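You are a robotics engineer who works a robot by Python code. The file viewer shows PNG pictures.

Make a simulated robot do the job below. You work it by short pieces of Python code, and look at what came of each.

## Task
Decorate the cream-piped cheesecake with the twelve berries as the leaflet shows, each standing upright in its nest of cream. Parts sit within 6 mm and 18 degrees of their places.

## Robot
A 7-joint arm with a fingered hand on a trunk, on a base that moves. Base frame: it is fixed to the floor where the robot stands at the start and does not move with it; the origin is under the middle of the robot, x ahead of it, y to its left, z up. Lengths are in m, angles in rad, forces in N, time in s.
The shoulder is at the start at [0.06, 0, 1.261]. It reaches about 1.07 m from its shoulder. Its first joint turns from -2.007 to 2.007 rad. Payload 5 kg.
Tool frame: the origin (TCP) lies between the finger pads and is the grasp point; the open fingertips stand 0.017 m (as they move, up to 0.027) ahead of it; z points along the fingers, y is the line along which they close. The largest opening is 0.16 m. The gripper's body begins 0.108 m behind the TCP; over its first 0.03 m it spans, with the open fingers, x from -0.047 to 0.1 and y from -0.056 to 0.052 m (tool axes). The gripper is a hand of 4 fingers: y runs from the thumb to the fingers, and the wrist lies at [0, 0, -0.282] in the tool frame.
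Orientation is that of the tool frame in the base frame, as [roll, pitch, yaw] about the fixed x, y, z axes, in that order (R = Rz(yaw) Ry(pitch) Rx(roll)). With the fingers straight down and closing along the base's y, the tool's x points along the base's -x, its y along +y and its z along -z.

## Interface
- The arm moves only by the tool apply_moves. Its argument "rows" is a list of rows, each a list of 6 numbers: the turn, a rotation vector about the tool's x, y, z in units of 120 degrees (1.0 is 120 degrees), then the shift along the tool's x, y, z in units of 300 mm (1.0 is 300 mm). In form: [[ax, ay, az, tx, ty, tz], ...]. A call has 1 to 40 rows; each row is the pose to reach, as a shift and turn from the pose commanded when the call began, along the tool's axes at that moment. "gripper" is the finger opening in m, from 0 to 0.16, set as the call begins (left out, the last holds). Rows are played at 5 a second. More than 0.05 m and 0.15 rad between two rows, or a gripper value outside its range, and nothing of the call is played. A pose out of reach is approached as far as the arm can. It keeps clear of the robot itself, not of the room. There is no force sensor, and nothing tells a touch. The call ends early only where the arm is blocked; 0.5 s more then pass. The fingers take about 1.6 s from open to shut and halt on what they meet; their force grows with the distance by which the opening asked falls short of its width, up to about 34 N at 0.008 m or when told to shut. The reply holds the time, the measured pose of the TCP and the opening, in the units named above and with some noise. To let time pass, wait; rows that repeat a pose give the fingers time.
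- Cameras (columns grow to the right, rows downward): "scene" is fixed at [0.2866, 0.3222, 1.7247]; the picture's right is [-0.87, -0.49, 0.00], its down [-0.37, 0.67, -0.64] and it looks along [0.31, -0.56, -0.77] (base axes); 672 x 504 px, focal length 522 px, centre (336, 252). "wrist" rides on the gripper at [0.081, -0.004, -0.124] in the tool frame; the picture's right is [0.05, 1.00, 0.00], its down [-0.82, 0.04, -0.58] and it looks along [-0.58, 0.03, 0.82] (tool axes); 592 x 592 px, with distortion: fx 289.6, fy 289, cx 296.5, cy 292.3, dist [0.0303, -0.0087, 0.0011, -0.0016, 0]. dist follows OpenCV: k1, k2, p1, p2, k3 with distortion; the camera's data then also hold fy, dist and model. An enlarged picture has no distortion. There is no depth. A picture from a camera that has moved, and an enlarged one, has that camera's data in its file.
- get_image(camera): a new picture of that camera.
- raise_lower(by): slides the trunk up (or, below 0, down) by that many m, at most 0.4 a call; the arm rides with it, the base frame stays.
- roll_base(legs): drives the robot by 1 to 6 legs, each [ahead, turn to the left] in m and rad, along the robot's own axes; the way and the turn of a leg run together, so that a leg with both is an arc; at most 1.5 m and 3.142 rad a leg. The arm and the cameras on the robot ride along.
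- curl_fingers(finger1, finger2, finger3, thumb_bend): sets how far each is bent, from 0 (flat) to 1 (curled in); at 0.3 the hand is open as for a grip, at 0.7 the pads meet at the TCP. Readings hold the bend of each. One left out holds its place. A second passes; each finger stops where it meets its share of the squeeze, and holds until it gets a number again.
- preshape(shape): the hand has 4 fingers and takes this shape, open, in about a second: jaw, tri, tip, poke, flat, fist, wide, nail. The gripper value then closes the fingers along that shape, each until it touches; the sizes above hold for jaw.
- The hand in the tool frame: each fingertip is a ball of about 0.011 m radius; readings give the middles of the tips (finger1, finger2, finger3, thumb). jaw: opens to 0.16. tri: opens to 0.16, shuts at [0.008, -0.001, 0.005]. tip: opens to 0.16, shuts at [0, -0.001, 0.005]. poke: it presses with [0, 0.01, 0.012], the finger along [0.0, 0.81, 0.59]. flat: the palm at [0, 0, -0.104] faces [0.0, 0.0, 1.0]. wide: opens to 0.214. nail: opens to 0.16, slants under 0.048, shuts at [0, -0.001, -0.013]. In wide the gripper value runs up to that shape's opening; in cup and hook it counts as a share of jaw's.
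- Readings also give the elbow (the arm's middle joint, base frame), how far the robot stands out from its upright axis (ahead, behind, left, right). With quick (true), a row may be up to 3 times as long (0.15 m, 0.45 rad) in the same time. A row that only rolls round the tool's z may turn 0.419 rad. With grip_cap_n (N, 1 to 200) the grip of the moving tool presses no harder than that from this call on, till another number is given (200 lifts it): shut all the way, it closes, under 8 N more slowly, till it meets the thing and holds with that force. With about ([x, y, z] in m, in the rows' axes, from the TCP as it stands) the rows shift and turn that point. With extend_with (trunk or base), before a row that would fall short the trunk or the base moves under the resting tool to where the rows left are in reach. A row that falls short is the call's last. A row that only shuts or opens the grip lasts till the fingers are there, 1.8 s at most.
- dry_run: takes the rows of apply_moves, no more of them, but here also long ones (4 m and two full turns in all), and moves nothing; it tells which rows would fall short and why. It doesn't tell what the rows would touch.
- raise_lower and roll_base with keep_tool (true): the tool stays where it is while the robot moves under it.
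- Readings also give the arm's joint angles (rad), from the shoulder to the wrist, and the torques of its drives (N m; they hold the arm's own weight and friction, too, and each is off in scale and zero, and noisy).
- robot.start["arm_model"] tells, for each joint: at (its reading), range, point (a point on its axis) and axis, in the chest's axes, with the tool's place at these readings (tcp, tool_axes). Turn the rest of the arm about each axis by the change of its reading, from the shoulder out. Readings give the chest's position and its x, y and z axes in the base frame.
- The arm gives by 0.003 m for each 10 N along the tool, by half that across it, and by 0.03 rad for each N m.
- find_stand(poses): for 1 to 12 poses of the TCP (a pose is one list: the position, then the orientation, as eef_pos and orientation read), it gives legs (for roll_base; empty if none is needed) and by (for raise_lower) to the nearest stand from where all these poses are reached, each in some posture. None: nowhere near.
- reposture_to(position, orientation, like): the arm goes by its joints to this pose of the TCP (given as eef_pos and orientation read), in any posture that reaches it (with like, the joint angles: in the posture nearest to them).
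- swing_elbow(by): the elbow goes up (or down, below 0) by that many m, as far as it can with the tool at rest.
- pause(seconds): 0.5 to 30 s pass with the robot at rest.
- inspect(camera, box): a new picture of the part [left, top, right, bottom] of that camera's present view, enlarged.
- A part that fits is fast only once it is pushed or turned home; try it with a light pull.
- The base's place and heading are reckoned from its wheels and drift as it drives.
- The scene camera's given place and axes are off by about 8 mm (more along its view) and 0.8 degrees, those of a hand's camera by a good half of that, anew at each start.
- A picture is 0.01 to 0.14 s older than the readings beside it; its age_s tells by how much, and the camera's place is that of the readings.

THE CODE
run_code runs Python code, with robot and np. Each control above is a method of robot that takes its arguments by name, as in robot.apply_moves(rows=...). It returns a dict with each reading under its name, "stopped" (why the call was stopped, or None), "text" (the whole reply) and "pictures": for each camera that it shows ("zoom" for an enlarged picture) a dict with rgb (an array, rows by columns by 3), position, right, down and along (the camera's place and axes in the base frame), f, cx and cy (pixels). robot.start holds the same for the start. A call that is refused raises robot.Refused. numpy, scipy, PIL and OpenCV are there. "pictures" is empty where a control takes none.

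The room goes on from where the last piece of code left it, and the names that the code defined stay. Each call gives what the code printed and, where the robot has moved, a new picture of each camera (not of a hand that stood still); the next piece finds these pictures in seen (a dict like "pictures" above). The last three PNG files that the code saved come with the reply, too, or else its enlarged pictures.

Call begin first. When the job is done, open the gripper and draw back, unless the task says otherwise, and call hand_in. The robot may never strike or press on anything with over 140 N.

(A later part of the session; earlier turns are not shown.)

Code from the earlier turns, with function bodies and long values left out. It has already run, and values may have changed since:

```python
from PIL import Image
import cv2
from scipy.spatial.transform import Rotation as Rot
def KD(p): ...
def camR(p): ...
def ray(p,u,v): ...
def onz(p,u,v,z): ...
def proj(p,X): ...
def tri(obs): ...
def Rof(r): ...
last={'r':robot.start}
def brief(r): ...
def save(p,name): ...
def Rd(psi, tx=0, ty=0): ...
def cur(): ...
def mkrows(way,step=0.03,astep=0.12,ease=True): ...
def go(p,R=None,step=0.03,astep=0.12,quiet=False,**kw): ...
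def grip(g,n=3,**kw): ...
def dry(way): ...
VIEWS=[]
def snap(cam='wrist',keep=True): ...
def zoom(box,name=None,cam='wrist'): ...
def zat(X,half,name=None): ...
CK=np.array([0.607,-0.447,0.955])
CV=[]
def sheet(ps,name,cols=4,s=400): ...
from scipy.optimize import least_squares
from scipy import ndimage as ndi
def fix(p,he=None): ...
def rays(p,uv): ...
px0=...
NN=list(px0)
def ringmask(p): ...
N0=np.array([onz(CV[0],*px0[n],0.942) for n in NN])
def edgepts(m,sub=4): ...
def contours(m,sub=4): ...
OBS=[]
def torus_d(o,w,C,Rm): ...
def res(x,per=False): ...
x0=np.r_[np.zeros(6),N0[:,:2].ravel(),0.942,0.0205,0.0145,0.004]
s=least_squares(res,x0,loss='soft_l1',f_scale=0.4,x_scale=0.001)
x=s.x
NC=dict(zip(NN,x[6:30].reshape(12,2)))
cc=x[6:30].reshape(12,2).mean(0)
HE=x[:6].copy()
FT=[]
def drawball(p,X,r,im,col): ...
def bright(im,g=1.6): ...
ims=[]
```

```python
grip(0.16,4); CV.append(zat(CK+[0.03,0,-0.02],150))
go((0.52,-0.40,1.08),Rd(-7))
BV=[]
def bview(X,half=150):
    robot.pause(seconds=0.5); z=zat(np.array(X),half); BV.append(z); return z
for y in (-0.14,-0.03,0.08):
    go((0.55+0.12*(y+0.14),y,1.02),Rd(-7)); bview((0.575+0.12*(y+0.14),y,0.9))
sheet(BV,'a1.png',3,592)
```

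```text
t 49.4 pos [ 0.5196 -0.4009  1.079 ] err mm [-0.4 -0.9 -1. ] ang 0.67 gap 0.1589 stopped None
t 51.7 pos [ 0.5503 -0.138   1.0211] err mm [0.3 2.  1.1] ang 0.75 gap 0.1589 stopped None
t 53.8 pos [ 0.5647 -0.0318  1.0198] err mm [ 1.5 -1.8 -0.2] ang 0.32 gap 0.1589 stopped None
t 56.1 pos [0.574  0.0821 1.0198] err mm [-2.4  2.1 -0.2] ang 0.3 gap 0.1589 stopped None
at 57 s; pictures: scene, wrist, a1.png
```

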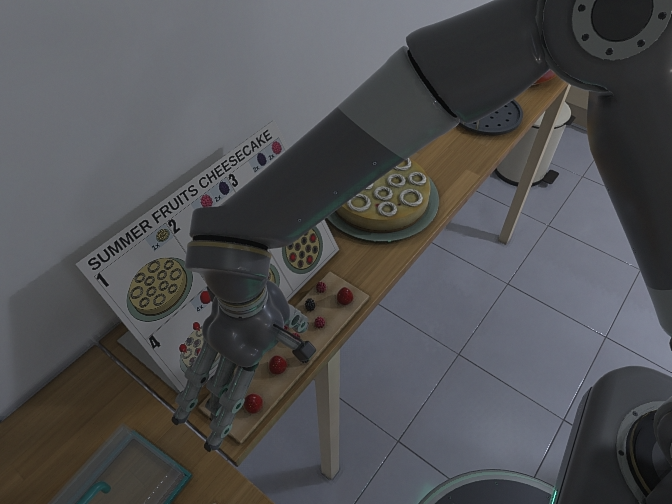

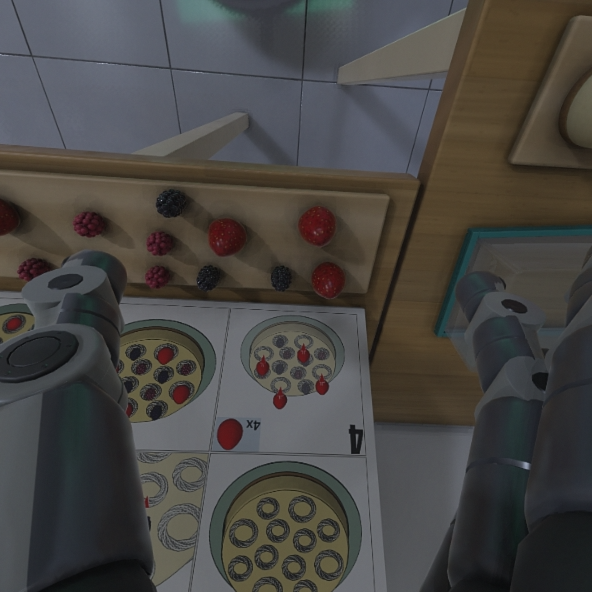

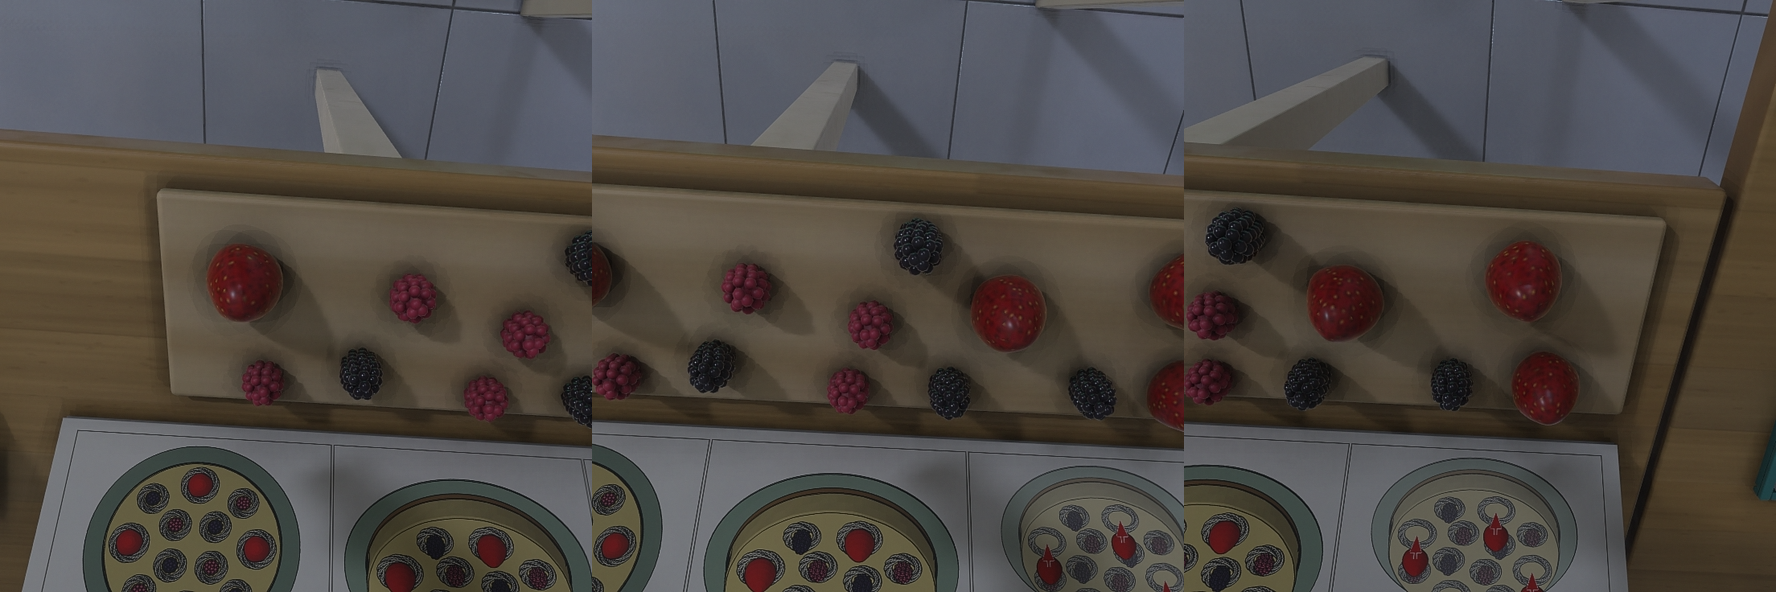

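```python
for y in (0.08,-0.03,-0.14):
    pos=(0.50+0.12*(y+0.14),y,0.965); R=Rd(-7,0,-30)
    d=dry([(pos,R)]); print(d)
    if d.startswith('every'):
        go(pos,R); bview((0.575+0.12*(y+0.14),y,0.91),110)
sheet([bright(b['rgb']) for b in BV[3:]],'a1.png',3,592)
```

```text
every row is in reach
fingertips at the last pose, as now bent (base frame): [[0.51, 0.204, 0.961], [0.541, 0.167, 0.959], [0.561, 0.2, 0.992], [0.519, -0.014, 0.961]]
t 58.4 pos [0.5271 0.0798 0.9653] err mm [ 0.7 -0.2  0.3] ang 0.28 gap 0.1589 stopped None
every row is in reach
fingertips at the last pose, as now bent (base frame): [[0.496, 0.094, 0.961], [0.528, 0.057, 0.959], [0.547, 0.09, 0.992], [0.505, -0.124, 0.961]]
t 60.3 pos [ 0.5146 -0.0314  0.9638] err mm [ 1.4 -1.4 -1.2] ang 0.29 gap 0.1589 stopped None
every row is in reach
fingertips at the last pose, as now bent (base frame): [[0.482, -0.014, 0.962], [0.513, -0.051, 0.96], [0.533, -0.019, 0.993], [0.49, -0.233, 0.962]]
t 62.1 pos [ 0.4998 -0.1388  0.9656] err mm [-0.2  1.2  0.6] ang 0.46 gap 0.1589 stopped None
at 63 s; pictures: scene, wrist, a1.png
```

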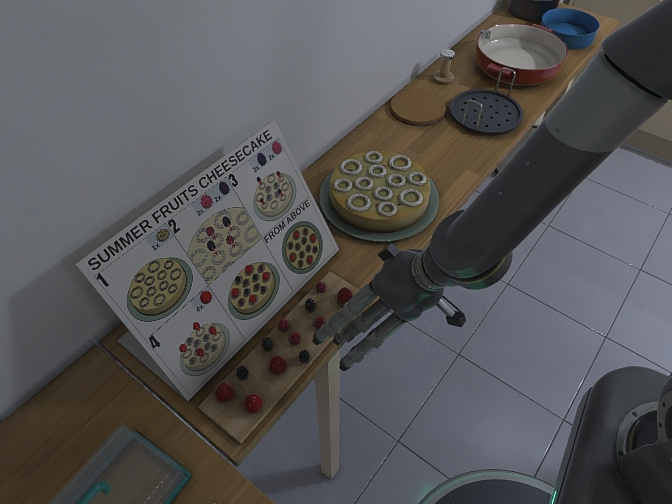

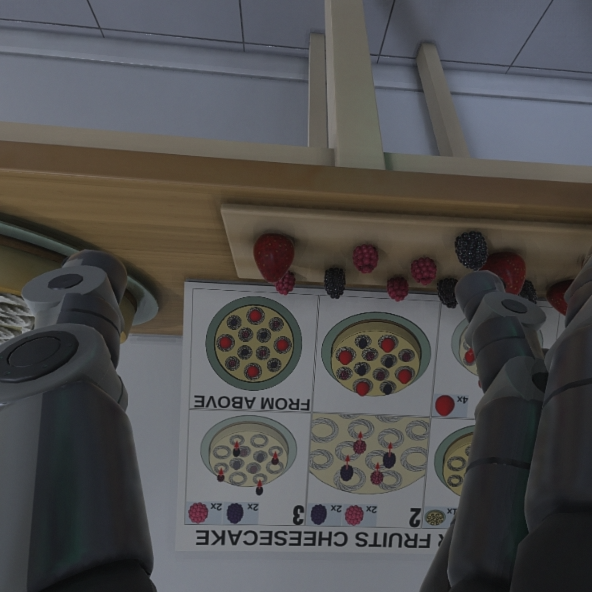

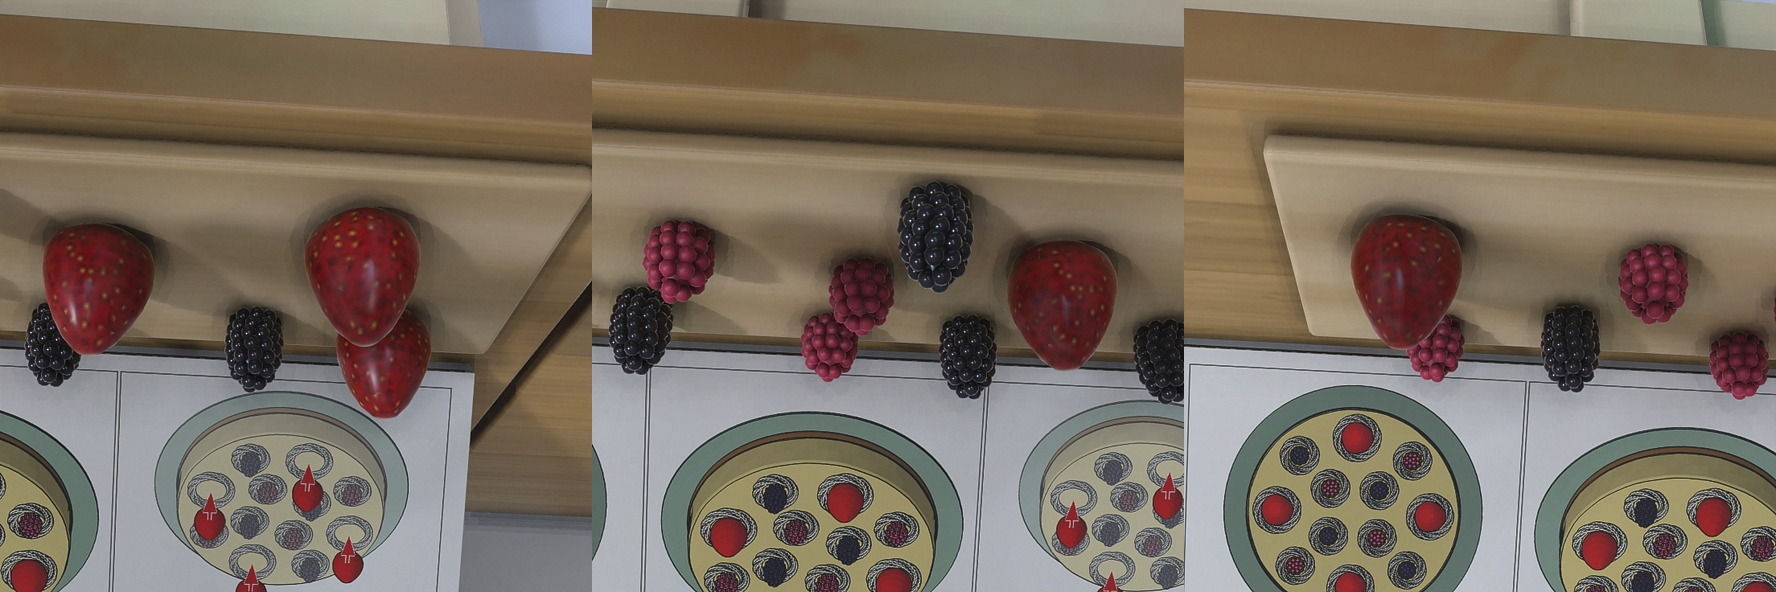

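```python
for i,b in enumerate([[300,400,450,550],[175,400,325,550],[185,280,315,410]]):
    z=zoom(b); Image.fromarray(cv2.resize(bright(z['rgb'])[::-1,::-1],(900,900),interpolation=cv2.INTER_CUBIC)).save(f'a{i+1}.png')
```

```text
at 63 s; pictures: a1.png, a2.png, a3.png
```

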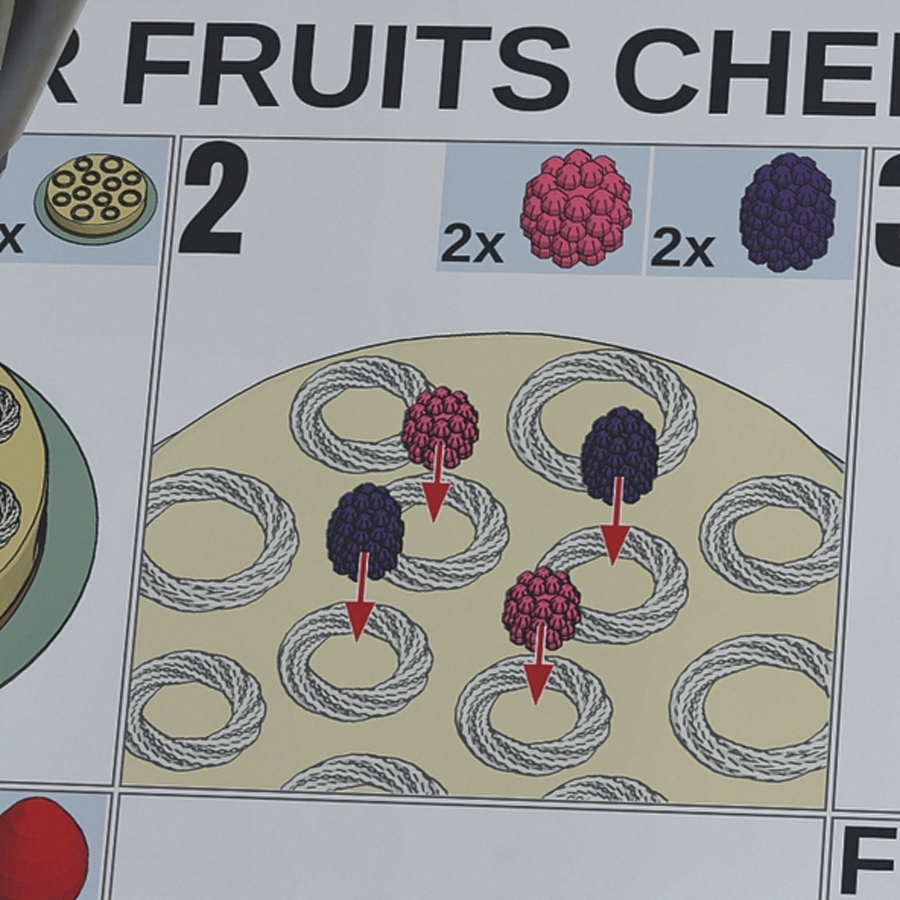

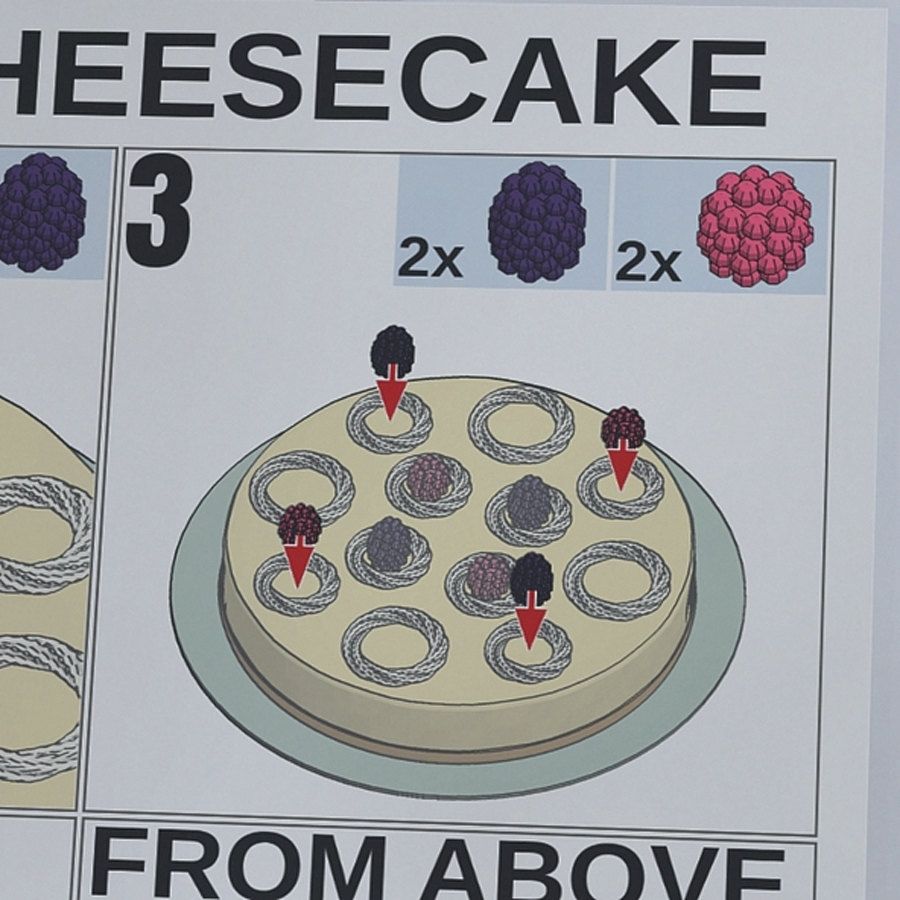

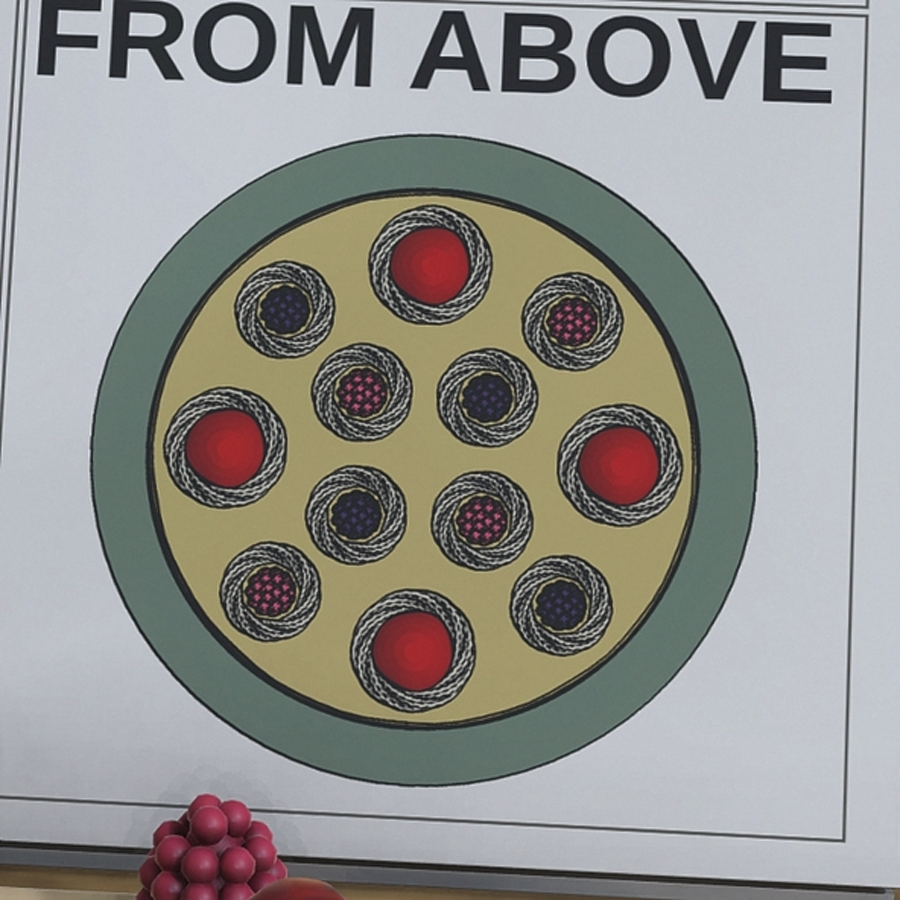

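```python
ob={'S1':[(0,245,283),(5,222,279)],'R1':[(0,263,383),(1,25,376),(5,250,347)],'B1':[(0,361,374),(1,120,366),(4,49,330),(5,387,346)],
'R2':[(0,413,298),(1,155,288),(4,87,259),(5,469,282)],'R3':[(0,486,398),(1,256,391),(2,22,382),(4,237,346),(5,555,364)],'R4':[(0,525,334),(1,278,325),(2,27,315),(4,269,294)],
'B2':[(1,326,247),(2,51,236),(4,343,235)],'B3':[(1,357,392),(2,123,383),(4,376,356)],'S2':[(1,417,313),(2,161,303),(3,98,285),(4,470,302)],'B4':[(1,500,393),(2,267,384),(3,254,347)],
'S3':[(2,340,280),(3,362,272)],'S4':[(2,361,387),(3,384,360)]}
BP={}
for n,o in ob.items():
    X,e=tri([(fix(BV[i]),u,v) for i,u,v in o]); BP[n]=X; print(n,X,e)
print('board FR top',tri([(fix(BV[0]),160,193),(fix(BV[5]),82,150)]))
print('board BR top',tri([(fix(BV[0]),172,392),(fix(BV[5]),126,333)]))
print('board BL top',tri([(fix(BV[2]),437,412),(fix(BV[3]),484,353)]))
print('leaflet BR',tri([(fix(BV[0]),63,419),(fix(BV[5]),1,349)]))
print('leaflet BL',tri([(fix(BV[2]),433,446),(fix(BV[3]),474,373)]))
print('leaflet plan centre',tri([(fix(BV[0]),192,547),(fix(BV[5]),169,513)]))
for n,i,top,bot,wd in [('S2',3,(95,354),(100,224),(43,154)),('S3',3,(364,347),(364,207),(305,420)),('B2',4,(343,292),(343,182),(306,381)),('R2',5,(469,323),(469,243),(435,504)),('B4',3,(254,391),(254,306),(226,283))]:
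    p=fix(BV[i]); o,w=ray(p,*top); X=BP[n]; t=((X[:2]-o[:2])@w[:2])/(w[:2]@w[:2]); 
    dep=(X-o)@p['along']; print(n,'top z',(o+w*t)[2],'width',(wd[1]-wd[0])/p['f']*dep,'len',(top[1]-bot[1])/p['f']*dep)
```

```text
S1 [ 0.564  -0.1594  0.9075] [0.0001, 0.0001]
R1 [ 0.618  -0.1569  0.9005] [0.0012, 0.0011, 0.0001]
B1 [ 0.6134 -0.1106  0.9031] [0.0008, 0.0014, 0.0009, 0.0011]
R2 [ 0.5782 -0.0884  0.8997] [0.0008, 0.0016, 0.0011, 0.0009]
R3 [ 0.6333 -0.05    0.8993] [0.0022, 0.0008, 0.0025, 0.0015, 0.0015]
R4 [ 0.6001 -0.0373  0.8986] [0.0025, 0.0005, 0.0023, 0.0011]
B2 [ 0.5671 -0.0159  0.8997] [0.0011, 0.0011, 0.0003]
B3 [ 0.6379 -0.0025  0.9003] [0.001, 0.0009, 0.0004]
S2 [0.597  0.023  0.9036] [0.0012, 0.0013, 0.0012, 0.0009]
B4 [0.6408 0.0655 0.9023] [0.0008, 0.0011, 0.0008]
S3 [0.5917 0.0999 0.904 ] [0.0007, 0.0007]
S4 [0.6445 0.1093 0.9048] [0.0004, 0.0004]
board FR top (array([ 0.5308, -0.1926,  0.8897]), [0.0, 0.0])
board BR top (array([ 0.6254, -0.2037,  0.8912]), [0.0, 0.0])
board BL top (array([0.6734, 0.1501, 0.887 ]), [0.0011, 0.0011])
leaflet BR (array([ 0.6394, -0.2597,  0.8911]), [0.0031, 0.0031])
leaflet BL (array([0.6991, 0.1509, 0.8829]), [0.001, 0.001])
leaflet plan centre (array([ 0.6815, -0.1937,  0.9425]), [0.0005, 0.0005])
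S2 top z 0.9272332430211571 width 0.03259051409855002 len 0.0381690705658694
S3 top z 0.9277253014763714 width 0.03224147064434895 len 0.03925048600181612
B2 top z 0.9174845868539749 width 0.02024787344280381 len 0.029696881049445588
R2 top z 0.9134520638079264 width 0.020558243853383958 len 0.02383564504740169
B4 top z 0.9184772401856144 width 0.019429403754694468 len 0.028973672265772455
at 63 s; pictures: none, as the robot has not moved
```

```python
Wt=fix(VIEWS[0]); tp,tR=VIEWS[0]['tp'],VIEWS[0]['tR']
Wtool=dict(Wt); Wtool['position']=tR.T@(Wt['position']-tp)
for k in('right','down','along'): Wtool[k]=tR.T@Wt[k]
print(Wtool['position'],Wtool['along'])
def onx(u,v,x):
    o,w=ray(Wtool,u,v); return o+w*(x-o[0])/w[0]
for n,(u,v,x_) in dict(tIP=(209,284,0.014),tMP=(88,341,0.018),fDIP=(390,289,0.012),fPIP=(473,359,0.013),tIPo=(69,281,0.014),tMPo=(43,354,0.018),fDIPo=(515,306,0.012),fPIPo=(552,387,0.013),tIPedge=(177,290,0.013),tMPedge=(34,362,0.017),fDIPedge=(417,293,0.011),fPIPedge=(516,378,0.012)).items(): print(n,onx(u,v,x_))
go((0.50,-0.14,1.02),Rd(-7),gripper=0.04)
grip(0.036,4)
print(last['r']['text'])
z=zoom([290,230,450,390],'a1.png',cam='scene')
```

```text
[ 0.0765 -0.0059 -0.1142] [-0.5647  0.0397  0.8244]
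tIP [ 0.014  -0.035  -0.0208]
tMP [ 0.018  -0.0571 -0.0573]
fDIP [ 0.012   0.0378 -0.0136]
fPIP [ 0.013   0.0528 -0.052 ]
tIPo [ 0.014  -0.0838 -0.0241]
tMPo [ 0.018  -0.0648 -0.0623]
fDIPo [ 0.012   0.0864 -0.0207]
fPIPo [ 0.013   0.0706 -0.0611]
tIPedge [ 0.013  -0.0459 -0.0245]
tMPedge [ 0.017  -0.066  -0.0641]
fDIPedge [ 0.011   0.0494 -0.0139]
fPIPedge [ 0.012   0.063  -0.0577]
t 64.9 pos [ 0.4994 -0.1401  1.0192] err mm [-0.6 -0.1 -0.8] ang 0.35 gap 0.042 stopped None
t: 66.2
eef_pos: [0.5008, -0.1405, 1.0202]
orientation: [3.14, 0.004, 3.015]
finger_gap: 0.0344
shape: tip
bend: [0.04, 0.61, 0.02, 0.61]
fingertips: [[0.0297, 0.1195, -0.0114], [0.001, 0.0272, 0.0066], [-0.0297, 0.1235, -0.0126], [-0.0001, -0.0311, 0.0034]]
joint angles: [-0.237, 0.517, -0.642, 2.08, -2.443, -0.805, 1.178]
joint torques: [1.79, -23.4, -2.82, -8.29, 0.03, -0.11, 0.04]
elbow: [0.2763, 0.0299, 1.5806]
joints allow a turn about the tool's z of: [2.094, -4.363]
trunk travel left (down, up): [-0.87, 0.12]
robot x, y, heading: [0.0025, -0.0019, 0.001]
stands out: [0.562, 0.302, 0.345, 0.345]
chest position: [-0.0009, -0.001, 1.2612]
chest axes: [[1.0, 0.0, -0.0001], [0.0, 1.0, 0.0], [0.0001, 0.0, 1.0]]
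at 66 s; pictures: scene, wrist, a1.png
```

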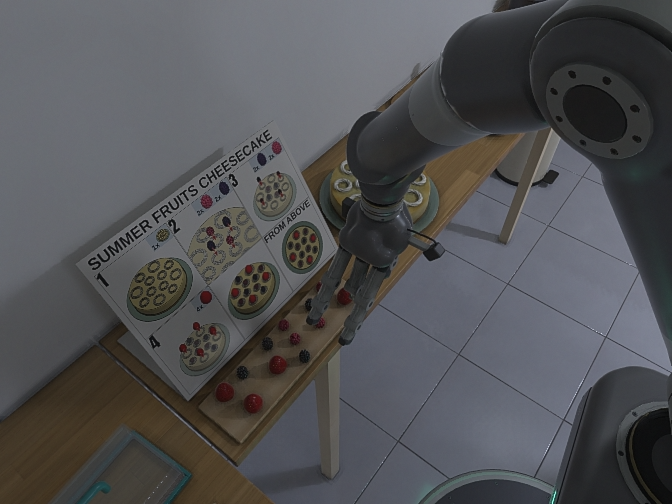

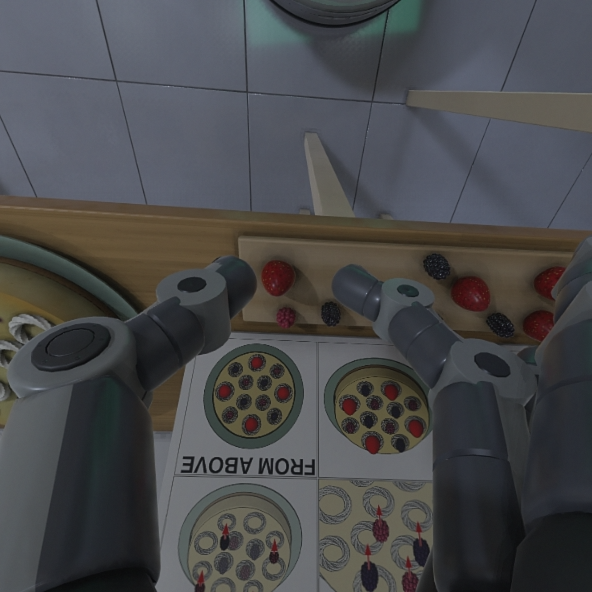

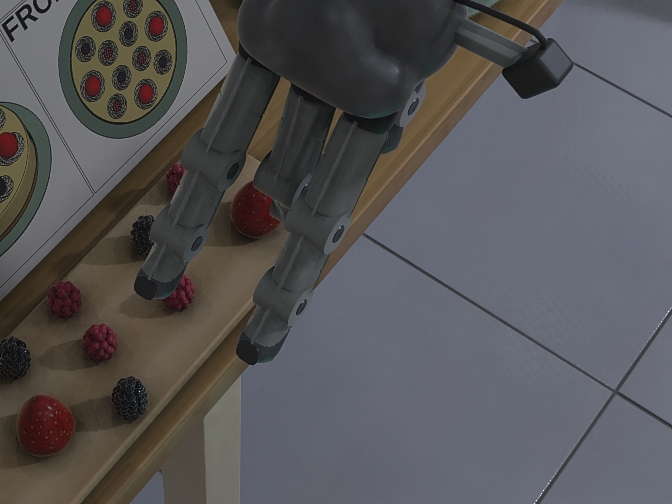

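```python
U=np.array([0.150,0.9887,0]); Nn=np.array([0.9887,-0.150,0])
print('table back',onz(fix(CV[0]),296,560,0.88)@Nn,onz(fix(CV[0]),20,555,0.88)@Nn)
ZB=0.889; ZC=0.931
DIM={'R':(0.0103,0.0235),'B':(0.010,0.0285),'S':(0.0162,0.0385)}
def spheres_berry(kind,xy,z0):
    r,h=DIM[kind]
    if kind=='S': return [(np.r_[xy,z0+0.014],0.0162),(np.r_[xy,z0+0.022],0.013),(np.r_[xy,z0+0.030],0.0085)]
    return [(np.r_[xy,z0+r],r),(np.r_[xy,z0+h-r],r)]
def hand(g):
    S=[]
    def seg(a,b,ra,rb,n=5):
        for s in np.linspace(0,1,n): S.append((np.array(a)*(1-s)+np.array(b)*s,ra*(1-s)+rb*s))
    y=g/2+0.010; seg((0,y,0.006),(0,y+0.018,-0.014),0.011,0.014); seg((0,y+0.018,-0.014),(0,y+0.033,-0.052),0.014,0.016); seg((0,y+0.033,-0.052),(0,0.04,-0.11),0.016,0.016)
    y=-g/2-0.013; seg((0,y,0.004),(0,y-0.013,-0.021),0.013,0.016); seg((0,y-0.013,-0.021),(0,y-0.034,-0.057),0.016,0.021); seg((0,y-0.034,-0.057),(0,-0.04,-0.12),0.021,0.021)
    for x in(-0.03,0.03): seg((x,0.124,-0.013),(x,0.045,-0.11),0.012,0.016,10)
    seg((0,0,-0.14),(0,0,-0.36),0.062,0.065,6); seg((0.05,0,-0.13),(0.09,0,-0.13),0.02,0.025,3)
    return np.array([s[0] for s in S]),np.array([s[1] for s in S])
onboard={n:BP[n][:2].copy() for n in BP}; oncake={}
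def clearance(xy,ztcp,R,g,skip=None,board=None,cake=None,why=False):
    board=onboard if board is None else board; cake=oncake if cake is None else cake
    P,r=hand(g); W=np.r_[xy,ztcp]+P@R.T; c={}
    for n,q in board.items():
        if n!=skip: c[n]=min((np.linalg.norm(W-s,axis=1)-r-rs).min() for s,rs in spheres_berry(n[0],q,ZB))
    for n,k in cake.items():
        if n!=skip: c[n]=min((np.linalg.norm(W-s,axis=1)-r-rs).min() for s,rs in spheres_berry(k,NC[n],ZC))
    a=np.radians(27); dn=-((W@Nn-0.667)*np.cos(a)-(W[:,2]-0.883)*np.sin(a)); du=np.maximum(-0.163-W@U,W@U-0.256); dz=W[:,2]-1.17
    D=np.c_[dn,du,dz]; c['leaf']=(np.where((D>0).any(1),np.linalg.norm(np.maximum(D,0),axis=1),D.max(1))-r).min()
    c['wall']=(0.87-W@Nn-r).min()
    if xy[1]>-0.3:
        D=np.c_[np.linalg.norm(W[:,:2]-cc,axis=1)-0.113,W[:,2]-0.94]; c['cake']=(np.linalg.norm(np.maximum(D,0),axis=1)-r).min()
    k=min(c,key=c.get); return (c[k],k) if why else c[k]
GO={'R':0.032,'B':0.032,'S':0.044}
PS=list(range(-100,111,15)); print('    ',' '.join('%4d'%p for p in PS))
for n in onboard: print('%4s'%n,' '.join('%4d'%(1000*clearance(onboard[n],ZB+0.023,Rd(p),GO[n[0]],n)) for p in PS))
PLAN={'iBL':'R','iFR':'R','iBR':'B','iFL':'B','oBL':'B','oFR':'B','oBR':'R','oFL':'R','SB':'S','SL':'S','SR':'S','SF':'S'}
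ck={}
for n,k in PLAN.items():
    print('%4s'%n,' '.join('%4d'%(1000*clearance(NC[n],ZC+0.023,Rd(p),GO[k],n,cake=ck)) for p in PS)); ck[n]=k
```

```text
table back 0.8936623900419104 0.8993422010386072
     -100  -85  -70  -55  -40  -25  -10    5   20   35   50   65   80   95  110
  S1  -27  -30  -26  -15    2    3    4    6    7   23   14    5   -1   -4    0
  R1  -75  -77  -73  -62  -44  -20   -4   -8   -5    2    0   -6   -9  -10   -3
  B1  -64  -67  -63  -52  -34  -10   -8   -5  -11   -2   -7   -7   -2    2    7
  R2  -30  -33  -29  -18    0   -4    3   -4    2   -5  -11  -11   -5    2   10
  R3  -74  -76  -73  -61  -43  -20   -7   -5    1    0   -7  -11  -10   -6   -1
  R4  -43  -45  -42  -30  -12    1   -8   -4   -7   -5  -11  -14  -12   -6    0
  B2  -11  -14  -10   -7  -13   -9   -1   -7    1   -5  -10  -10   -5    1    0
  B3  -71  -74  -70  -59  -41  -17   -4   -3    2   -4  -12  -12   -6   -4    0
  S2  -32  -35  -31  -19  -10   -7    0    1    4   -2  -10  -10   -3    5    5
  B4  -65  -68  -64  -43  -24   -8  -15  -13   -5    1   -4   -3    0    2    4
  S3  -17  -20  -16   -4    7   16   10    7   11    3   -1    0   -5  -11  -10
  S4  -61  -63  -38  -18    2   -6  -14  -12   -3    5    6    0   -4  -13  -10
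 iBL   11    9   13   26   21   15   19   15   25   52   73   67   64   66   72
 iFR   34   24   16   12   14   20   30   39   47   54   49   41   33   25   19
 iBR   -1    0    4   12    9    2   -1    0    6   13    9    2   -1    0    5
 iFL   -1    0    5   13    8    1   -1    0    5   12    8    1   -1    0    5
 oBL  -20  -23  -18   -5  -12  -18  -15  -18  -14    8   27   21   14    6    0
 oFR   14    6    0   -4   -2    3   10   18   24   31   26   19   12    5   -1
 oBR  -23  -26  -22   -9   10    0    7   -1   -2   -7   -5    0    7   -1   12
 oFL    7   -1   12    5   19    4   12    4   -3   -7   -5    0    8   16   24
  SB  -43  -46  -41  -29   -8    3    6    0    0    6    1    1    3    0   -3
  SL    3    4    3  -18  -32  -21  -27    2    1    4    2    0    4    3    2
  SR    4    2   -2    4   -4   -2    4    3    0    4    1   -1    3    3    3
  SF    4    0   -3    1   -4    1    6    1    1    6    1    1    6    1   -1
at 66 s; pictures: none, as the robot has not moved
```

```python
import itertools, functools
GO={'R':0.030,'B':0.030,'S':0.042}
HG={'R':0.0225,'B':0.024,'S':0.024}
PS=list(range(-50,116,5))
names=list(onboard)
tab={}
for n in names:
    for p in PS:
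        for ty in (0,-10):
            R=Rd(p,-3,ty)
            d={'_':clearance(onboard[n],ZB+HG[n[0]],R,GO[n[0]],n,board={})}
            for m in names:
                if m!=n: d[m]=clearance(onboard[n],ZB+HG[n[0]],R,GO[n[0]],n,board={m:onboard[m]})
            tab[n,p,ty]=d
def best(n,left,tys=(0,)):
    return max((min(min(tab[n,p,ty][m] for m in list(left)+['_'] if m!=n),0.012)-abs(p+7)*1e-5,p,ty) for p in PS for ty in tys)
@functools.lru_cache(None)
def search(left):
    if not left: return (1,0,())
    k=12-len(left); out=None
    for n in left:
        if k<8 and n[0]=='S': continue
        if k<4 and sum(m[0]==n[0] for m in left)<=2: continue
        c,p,ty=best(n,left); a,b,s=search(tuple(m for m in left if m!=n))
        cand=(round(min(a,c),4),b+c,((n,p,ty,round(c*1000,1)),)+s)
        if out is None or cand[:2]>out[:2]: out=cand
    return out
print(search(tuple(names)))
P2=list(range(-55,111,10)); print('    ',' '.join('%4d'%p for p in P2))
ck={}
for n in ['iBL','iFR','iBR','iFL','oBL','oBR','oFR','oFL','SB','SL','SR','SF']:
    k=PLAN[n]
    print('%4s'%n,' '.join('%4d'%(1000*clearance(NC[n],ZC+HG[k],Rd(p,-3),GO[k],n,cake=ck)) for p in P2)); ck[n]=k
```

```text
(np.float64(0.0036), np.float64(0.11925873595940847), (('B1', 115, 0, np.float64(6.8)), ('R2', 20, 0, 11.7), ('R3', 25, 0, np.float64(3.6)), ('B4', 110, 0, np.float64(3.6)), ('B3', -5, 0, np.float64(11.2)), ('R4', 115, 0, 10.8), ('R1', -5, 0, 12.0), ('B2', 20, 0, 11.7), ('S1', -5, 0, 12.0), ('S4', -5, 0, 12.0), ('S2', -15, 0, 11.9), ('S3', -5, 0, 12.0)))
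      -55  -45  -35  -25  -15   -5    5   15   25   35   45   55   65   75   85   95  105
 iBL   26   26   19   16   18   18   16   20   35   54   68   66   65   63   62   64   66
 iFR   15   15   18   22   28   33   39   45   49   53   51   46   41   35   30   24   20
 iBR   12   13    8    4    1    1    2    5   10   14   13    8    4    1    1    2    5
 iFL   14   10    6    2    0   -1    0    3    7   12   10    5    1    0   -1    0    3
 oBL   -5   -8  -14  -17  -17  -16  -18  -16   -8   11   29   25   21   17   12    7    3
 oBR   -9    3   17    5    5   11    3    0   -3   -5   -5   -2    2    7   12   17   22
 oFR   -1   -1    1    4    9   14   18   22   27   31   28   24   19   14    9    5    0
 oFL    7   14   15    6   14    9    3   -1   -5   -7   -7   -4    0    5   11   16   21
  SB  -28  -15    0    2    4    6    2    1    4    8    5    3    4    1    1    3    0
  SL  -17  -27  -19  -20  -29  -14    3    1    1    4    4    1    0    2    6    6    5
  SR    8    3    0    0    4    9    6    3    4    7    6    2    1    3    7    3    2
  SF    4    3    0    5    7    4    1    0    2    6    3    1    1    4    5    1   -1
at 66 s; pictures: none, as the robot has not moved
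```

```python
def ell(r,h,pw=2.3):
    z=np.linspace(0,h,15); s=np.abs(2*z/h-1); return np.c_[z,np.maximum(r*(1-s**pw)**(1/pw),r*0.3)]
PROF={'R':ell(0.0103,0.0232,2.1),'B':ell(0.0099,0.0283,2.3),'S':np.array([[0,.008],[.003,.0125],[.007,.015],[.012,.0161],[.018,.0153],[.024,.0130],[.030,.0098],[.035,.0062],[.0385,.002]])}
def cloud(kind,base,R=np.eye(3)):
    t=np.linspace(0,2*np.pi,36,endpoint=False)
    return np.array(base)+np.concatenate([np.c_[r*np.cos(t),r*np.sin(t),0*t+z] for z,r in PROF[kind]])@R.T
def hull(p,kind,base,R=np.eye(3)): return cv2.convexHull(proj(p,cloud(kind,base,R)).astype(np.float32))[:,0]
def polyc(h):
    m=cv2.moments(h.astype(np.float32)); return np.array([m['m10'],m['m01']])/m['m00'],m['m00']
def draw(im,h,col=(0,255,0)): cv2.polylines(im,[np.int32(h*8)],True,col,1,cv2.LINE_AA,3)
ims=[]
for i in range(6):
    p=fix(BV[i]); im=bright(p['rgb'])
    for n in BP: draw(im,hull(p,n[0],np.r_[BP[n][:2],ZB]))
    ims.append(im)
sheet(ims,'a1.png',3,592)
for n in names: print(n,best(n,names))
```

```text
S1 (0.01188, 5, 0)
R1 (np.float64(0.0027707272316188133), 35, 0)
B1 (np.float64(0.006817658860338123), 115, 0)
R2 (np.float64(0.010506892366244998), 115, 0)
R3 (np.float64(0.0035805089871020985), 25, 0)
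R4 (np.float64(0.0013417689779449005), -20, 0)
B2 (np.float64(0.0033425432711032886), 15, 0)
B3 (np.float64(0.002012268000644785), 25, 0)
S2 (np.float64(0.007905794403112187), 100, 0)
B4 (np.float64(0.00361135256190625), 110, 0)
S3 (0.01187, -20, 0)
S4 (np.float64(0.007721211054518375), 40, 0)
at 66 s; pictures: a1.png
```

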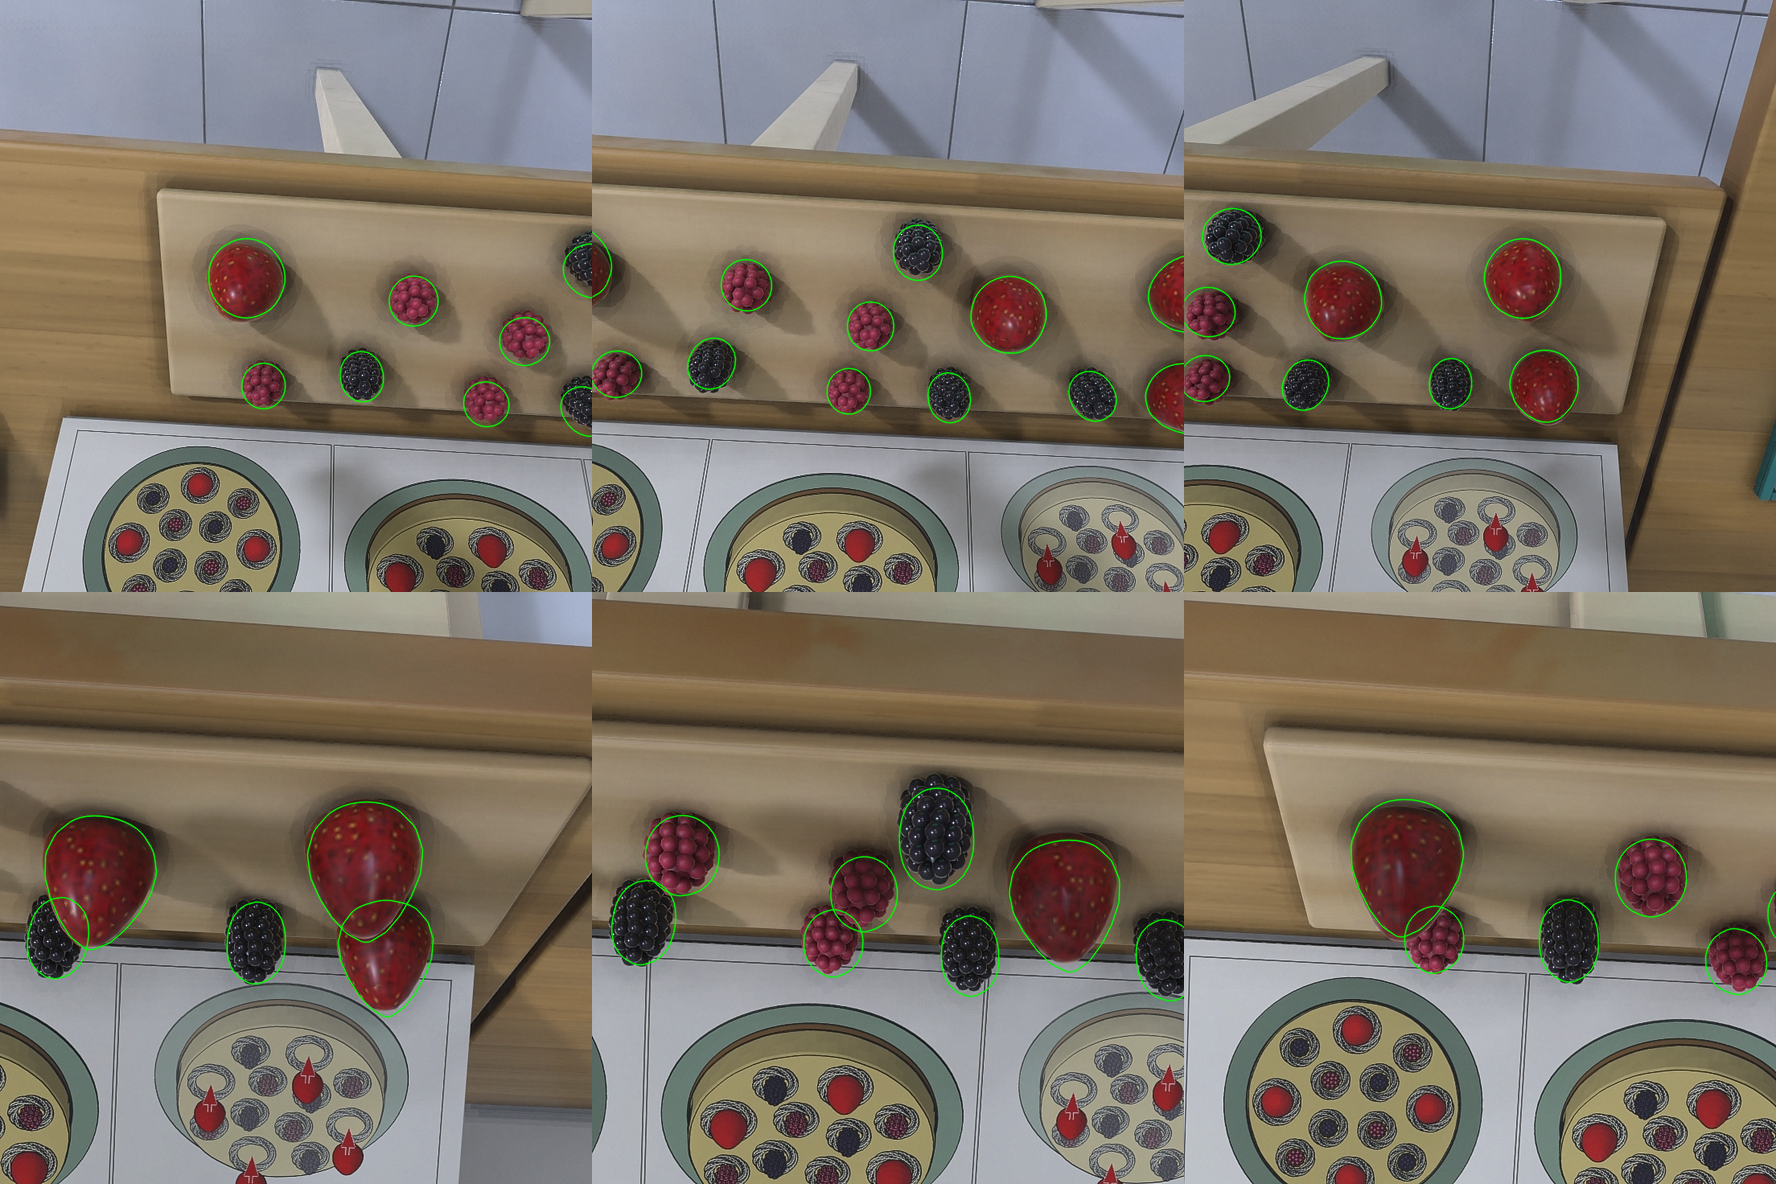

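```python
def segberry(p,kind,h,grow):
    im=cv2.GaussianBlur(p['rgb'],(0,0),1.5).astype(float)+1
    r_,g_,b_=im[...,0],im[...,1],im[...,2]
    if kind=='B': m=(b_/r_>0.86)&(im.max(2)<200)
    else: m=(r_/g_>1.75)
    roi=np.zeros(m.shape,np.uint8); cv2.fillConvexPoly(roi,np.int32(h),1)
    core=roi>0; roi=ndi.distance_transform_edt(roi==0)<=grow
    m=cv2.morphologyEx((m&roi).astype(np.uint8),cv2.MORPH_CLOSE,np.ones((7,7),np.uint8))
    m=ndi.binary_fill_holes(m); m=cv2.morphologyEx(m.astype(np.uint8),cv2.MORPH_OPEN,cv2.getStructuringElement(2,(15,15)))
    lab,n=ndi.label(m); k=np.argmax([((lab==i+1)&core).sum() for i in range(n)])+1
    return lab==k
def sdist(h,pts):
    a=h; b=np.roll(h,-1,0); d=b-a; L=np.linalg.norm(d,axis=1); ok=L>1e-6; a=a[ok]; n=np.c_[d[ok,1],-d[ok,0]]/L[ok,None]
    if ((h.mean(0)-a)*n).sum(1).mean()>0: n=-n
    return ((pts[:,None]-a[None])*n[None]).sum(2).max(1)
def locate(kind,base,p=None,grow=0.005):
    base=np.array(base,float)
    if p is None: p=zat(base+[0,0,0.012],60)
    q=fix(p); sc=q['f']/((base-q['position'])@q['along'])
    for it in range(2):
        m=segberry(q,kind,hull(q,kind,base),(grow if it==0 else 0.002)*sc)
        pts=contours(m,3)
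        s=least_squares(lambda x:(sdist(hull(q,kind,np.r_[x[:2]/1000,base[2]]).astype(float),pts)/sc*1000-x[2]),np.r_[base[:2]*1000,0],loss='cauchy',f_scale=0.6,diff_step=None,x_scale=1,jac=lambda x:np.array([((sdist(hull(q,kind,np.r_[(x[:2]+e[:2])/1000,base[2]]).astype(float),pts)-sdist(hull(q,kind,np.r_[(x[:2]-e[:2])/1000,base[2]]).astype(float),pts))/sc*1000-2*e[2])/0.2 for e in np.eye(3)*0.1]).T)
        base=np.r_[s.x[:2]/1000,base[2]]
    im=bright(p['rgb']); draw(im,hull(q,kind,base))
    for u,v in pts[::2]: cv2.circle(im,(int(u),int(v)),1,(255,255,0),-1)
    g=p['tp']+p['tR']@GP; cv2.drawMarker(im,tuple(np.int32(proj(q,g)[0])),(0,255,255),0,20)
    print('  located',kind,base,'grow mm',round(s.x[2],2),'med res',round(np.median(np.abs(s.fun)),2))
    return base,im
GP=np.array([0,-0.001,0.005])   # grip point in the tool frame
def gog(g,R,tol=0.0007,n=4,**kw):
    # bring the grip point to g
    for i in range(n):
        go(np.array(g)-R@GP,R,quiet=True,**kw); r=robot.pause(seconds=0.5); last['r']=r
        p,Rc=cur(); e=p+Rc@GP-g
        if np.linalg.norm(e)<tol: break
    print('  grip pt',p+Rc@GP,'err',np.round(e*1000,1),'ang',round(np.degrees(Rot.from_matrix(R.T@Rc).magnitude()),2),'tries',i+1,'gap',r['finger_gap'],'t',r['t'])
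def pathclear(way,g):
    p0,Ra=cur(); out=(1,None)
    for p,R in way:
        rv=Rot.from_matrix(Ra.T@R).as_rotvec()
        for s in np.linspace(0,1,15):
            q=p0+(np.array(p)-p0)*s; c=clearance(q[:2],q[2],Ra@Rot.from_rotvec(rv*s).as_matrix(),g,why=True); out=min(out,c)
        p0,Ra=np.array(p),R
    return round(out[0],4),out[1]
ZB=0.888
R=Rd(115,-3); b=np.r_[onboard['R2'],ZB]
way=[((0.55,-0.10,1.02),Rd(55,-3)),(b+[0,0,0.09],R)]
print(dry(way+[(b+[0,0,0.022],R)]),pathclear(way,0.032))
```

```text
every row is in reach
fingertips at the last pose, as now bent (base frame): [[0.482, -0.167, 0.927], [0.551, -0.101, 0.905], [0.454, -0.114, 0.929], [0.605, -0.076, 0.904]] (np.float64(0.0519), 'B1')
at 66 s; pictures: scene, wrist
```

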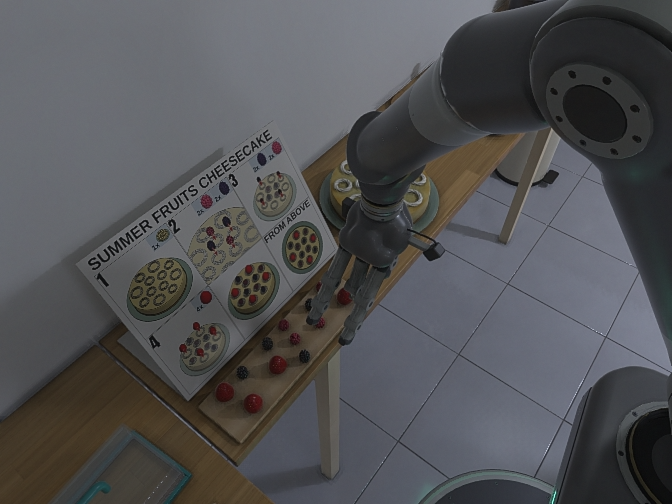

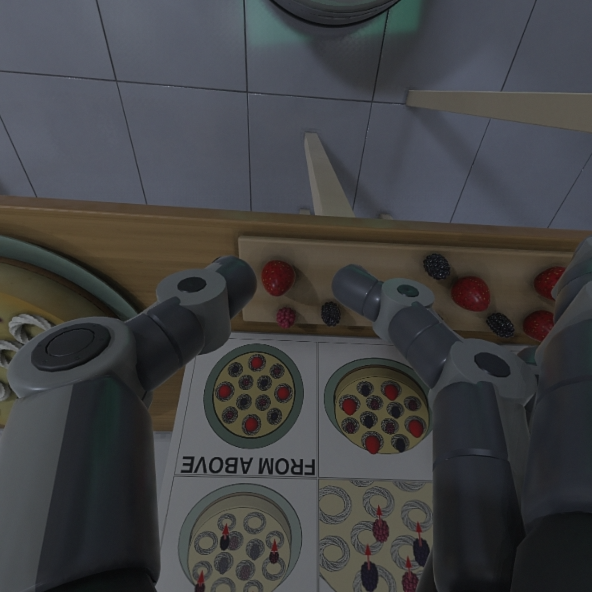

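```python
if dry(way).startswith('every') and pathclear(way,0.032)[0]>0.02:
    for p_,R_ in way: go(p_,R_,gripper=0.032)
    gog(b+[0,0,0.06],R)
    b1,im=locate('R',b); Image.fromarray(im).save('a1.png'); print(last['r']['text'])
```

```text
t 68.7 pos [ 0.5484 -0.1015  1.0197] err mm [-1.6 -1.5 -0.3] ang 0.47 gap 0.0319 stopped None
t 70.8 pos [ 0.5796 -0.0891  0.9788] err mm [ 1.4 -0.7  0.8] ang 0.37 gap 0.0319 stopped None
  grip pt [ 0.5786 -0.0878  0.9484] err [0.4 0.7 0.4] ang 0.47 tries 4 gap 0.0322 t 75.0
  located R [ 0.5796 -0.0892  0.888 ] grow mm -0.52 med res 0.24
t: 75.0
eef_pos: [0.5779, -0.0881, 0.9534]
orientation: [3.096, 0.004, -1.137]
finger_gap: 0.0322
shape: tip
bend: [0.02, 0.62, 0.02, 0.62]
fingertips: [[0.0293, 0.1254, -0.015], [-0.0011, 0.0271, 0.0061], [-0.0306, 0.1242, -0.0134], [-0.0002, -0.0282, 0.0041]]
joint angles: [-0.19, 0.745, -0.436, 1.834, -2.506, -0.81, -0.707]
joint torques: [1.76, -29.91, -3.04, -7.68, -0.14, -0.14, 0.06]
elbow: [0.3489, 0.0361, 1.5245]
trunk travel left (down, up): [-0.87, 0.12]
robot x, y, heading: [0.0025, -0.0019, 0.001]
stands out: [0.661, 0.302, 0.345, 0.345]
chest position: [0.0003, 0.0006, 1.2615]
chest axes: [[1.0, 0.0, -0.0001], [0.0, 1.0, 0.0], [0.0001, 0.0, 1.0]]
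at 75 s; pictures: scene, wrist, a1.png
```

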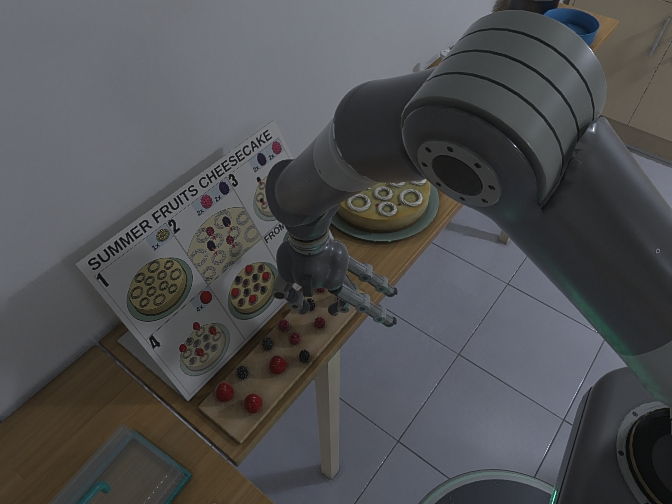

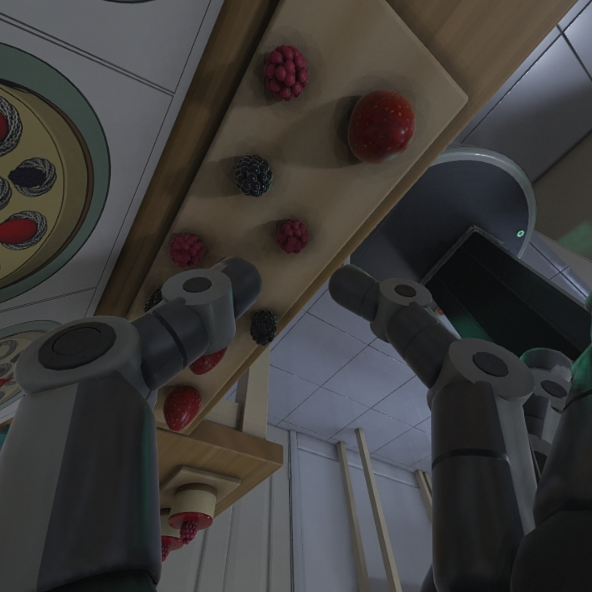

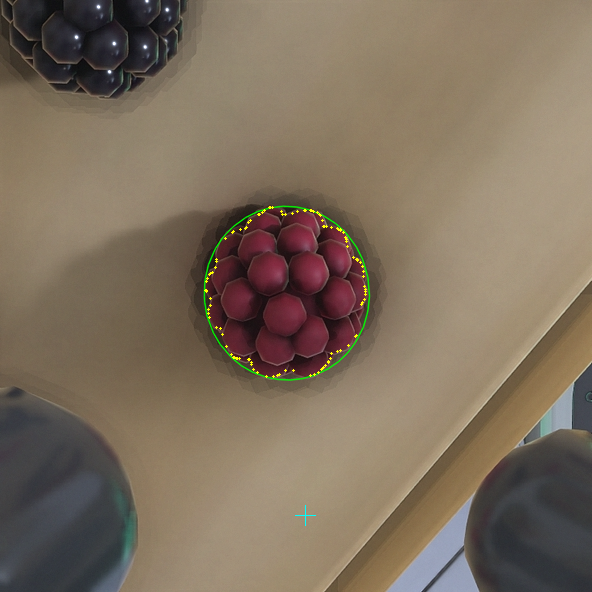

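```python
gog(b1+[0,0,0.035],R,step=0.008,n=2)
b2,im1=locate('R',b1)
gog(b2+[0,0,0.0175],R,step=0.005)
b3,im2=locate('R',b2)
sheet([im1,im2],'a1.png',2,592)
z=zoom([280,280,370,350],'a2.png',cam='scene')
```

```text
grip pt [ 0.578  -0.0888  0.9237] err [-1.6  0.4  0.7] ang 0.31 tries 2 gap 0.0322 t 77.8
  located R [ 0.5795 -0.0895  0.888 ] grow mm -0.49 med res 0.27
  grip pt [ 0.5788 -0.0898  0.9055] err [-0.6 -0.3 -0. ] ang 0.39 tries 2 gap 0.0322 t 80.3
  located R [ 0.5789 -0.0907  0.888 ] grow mm -0.52 med res 0.31
at 80 s; pictures: scene, wrist, a1.png, a2.png
```

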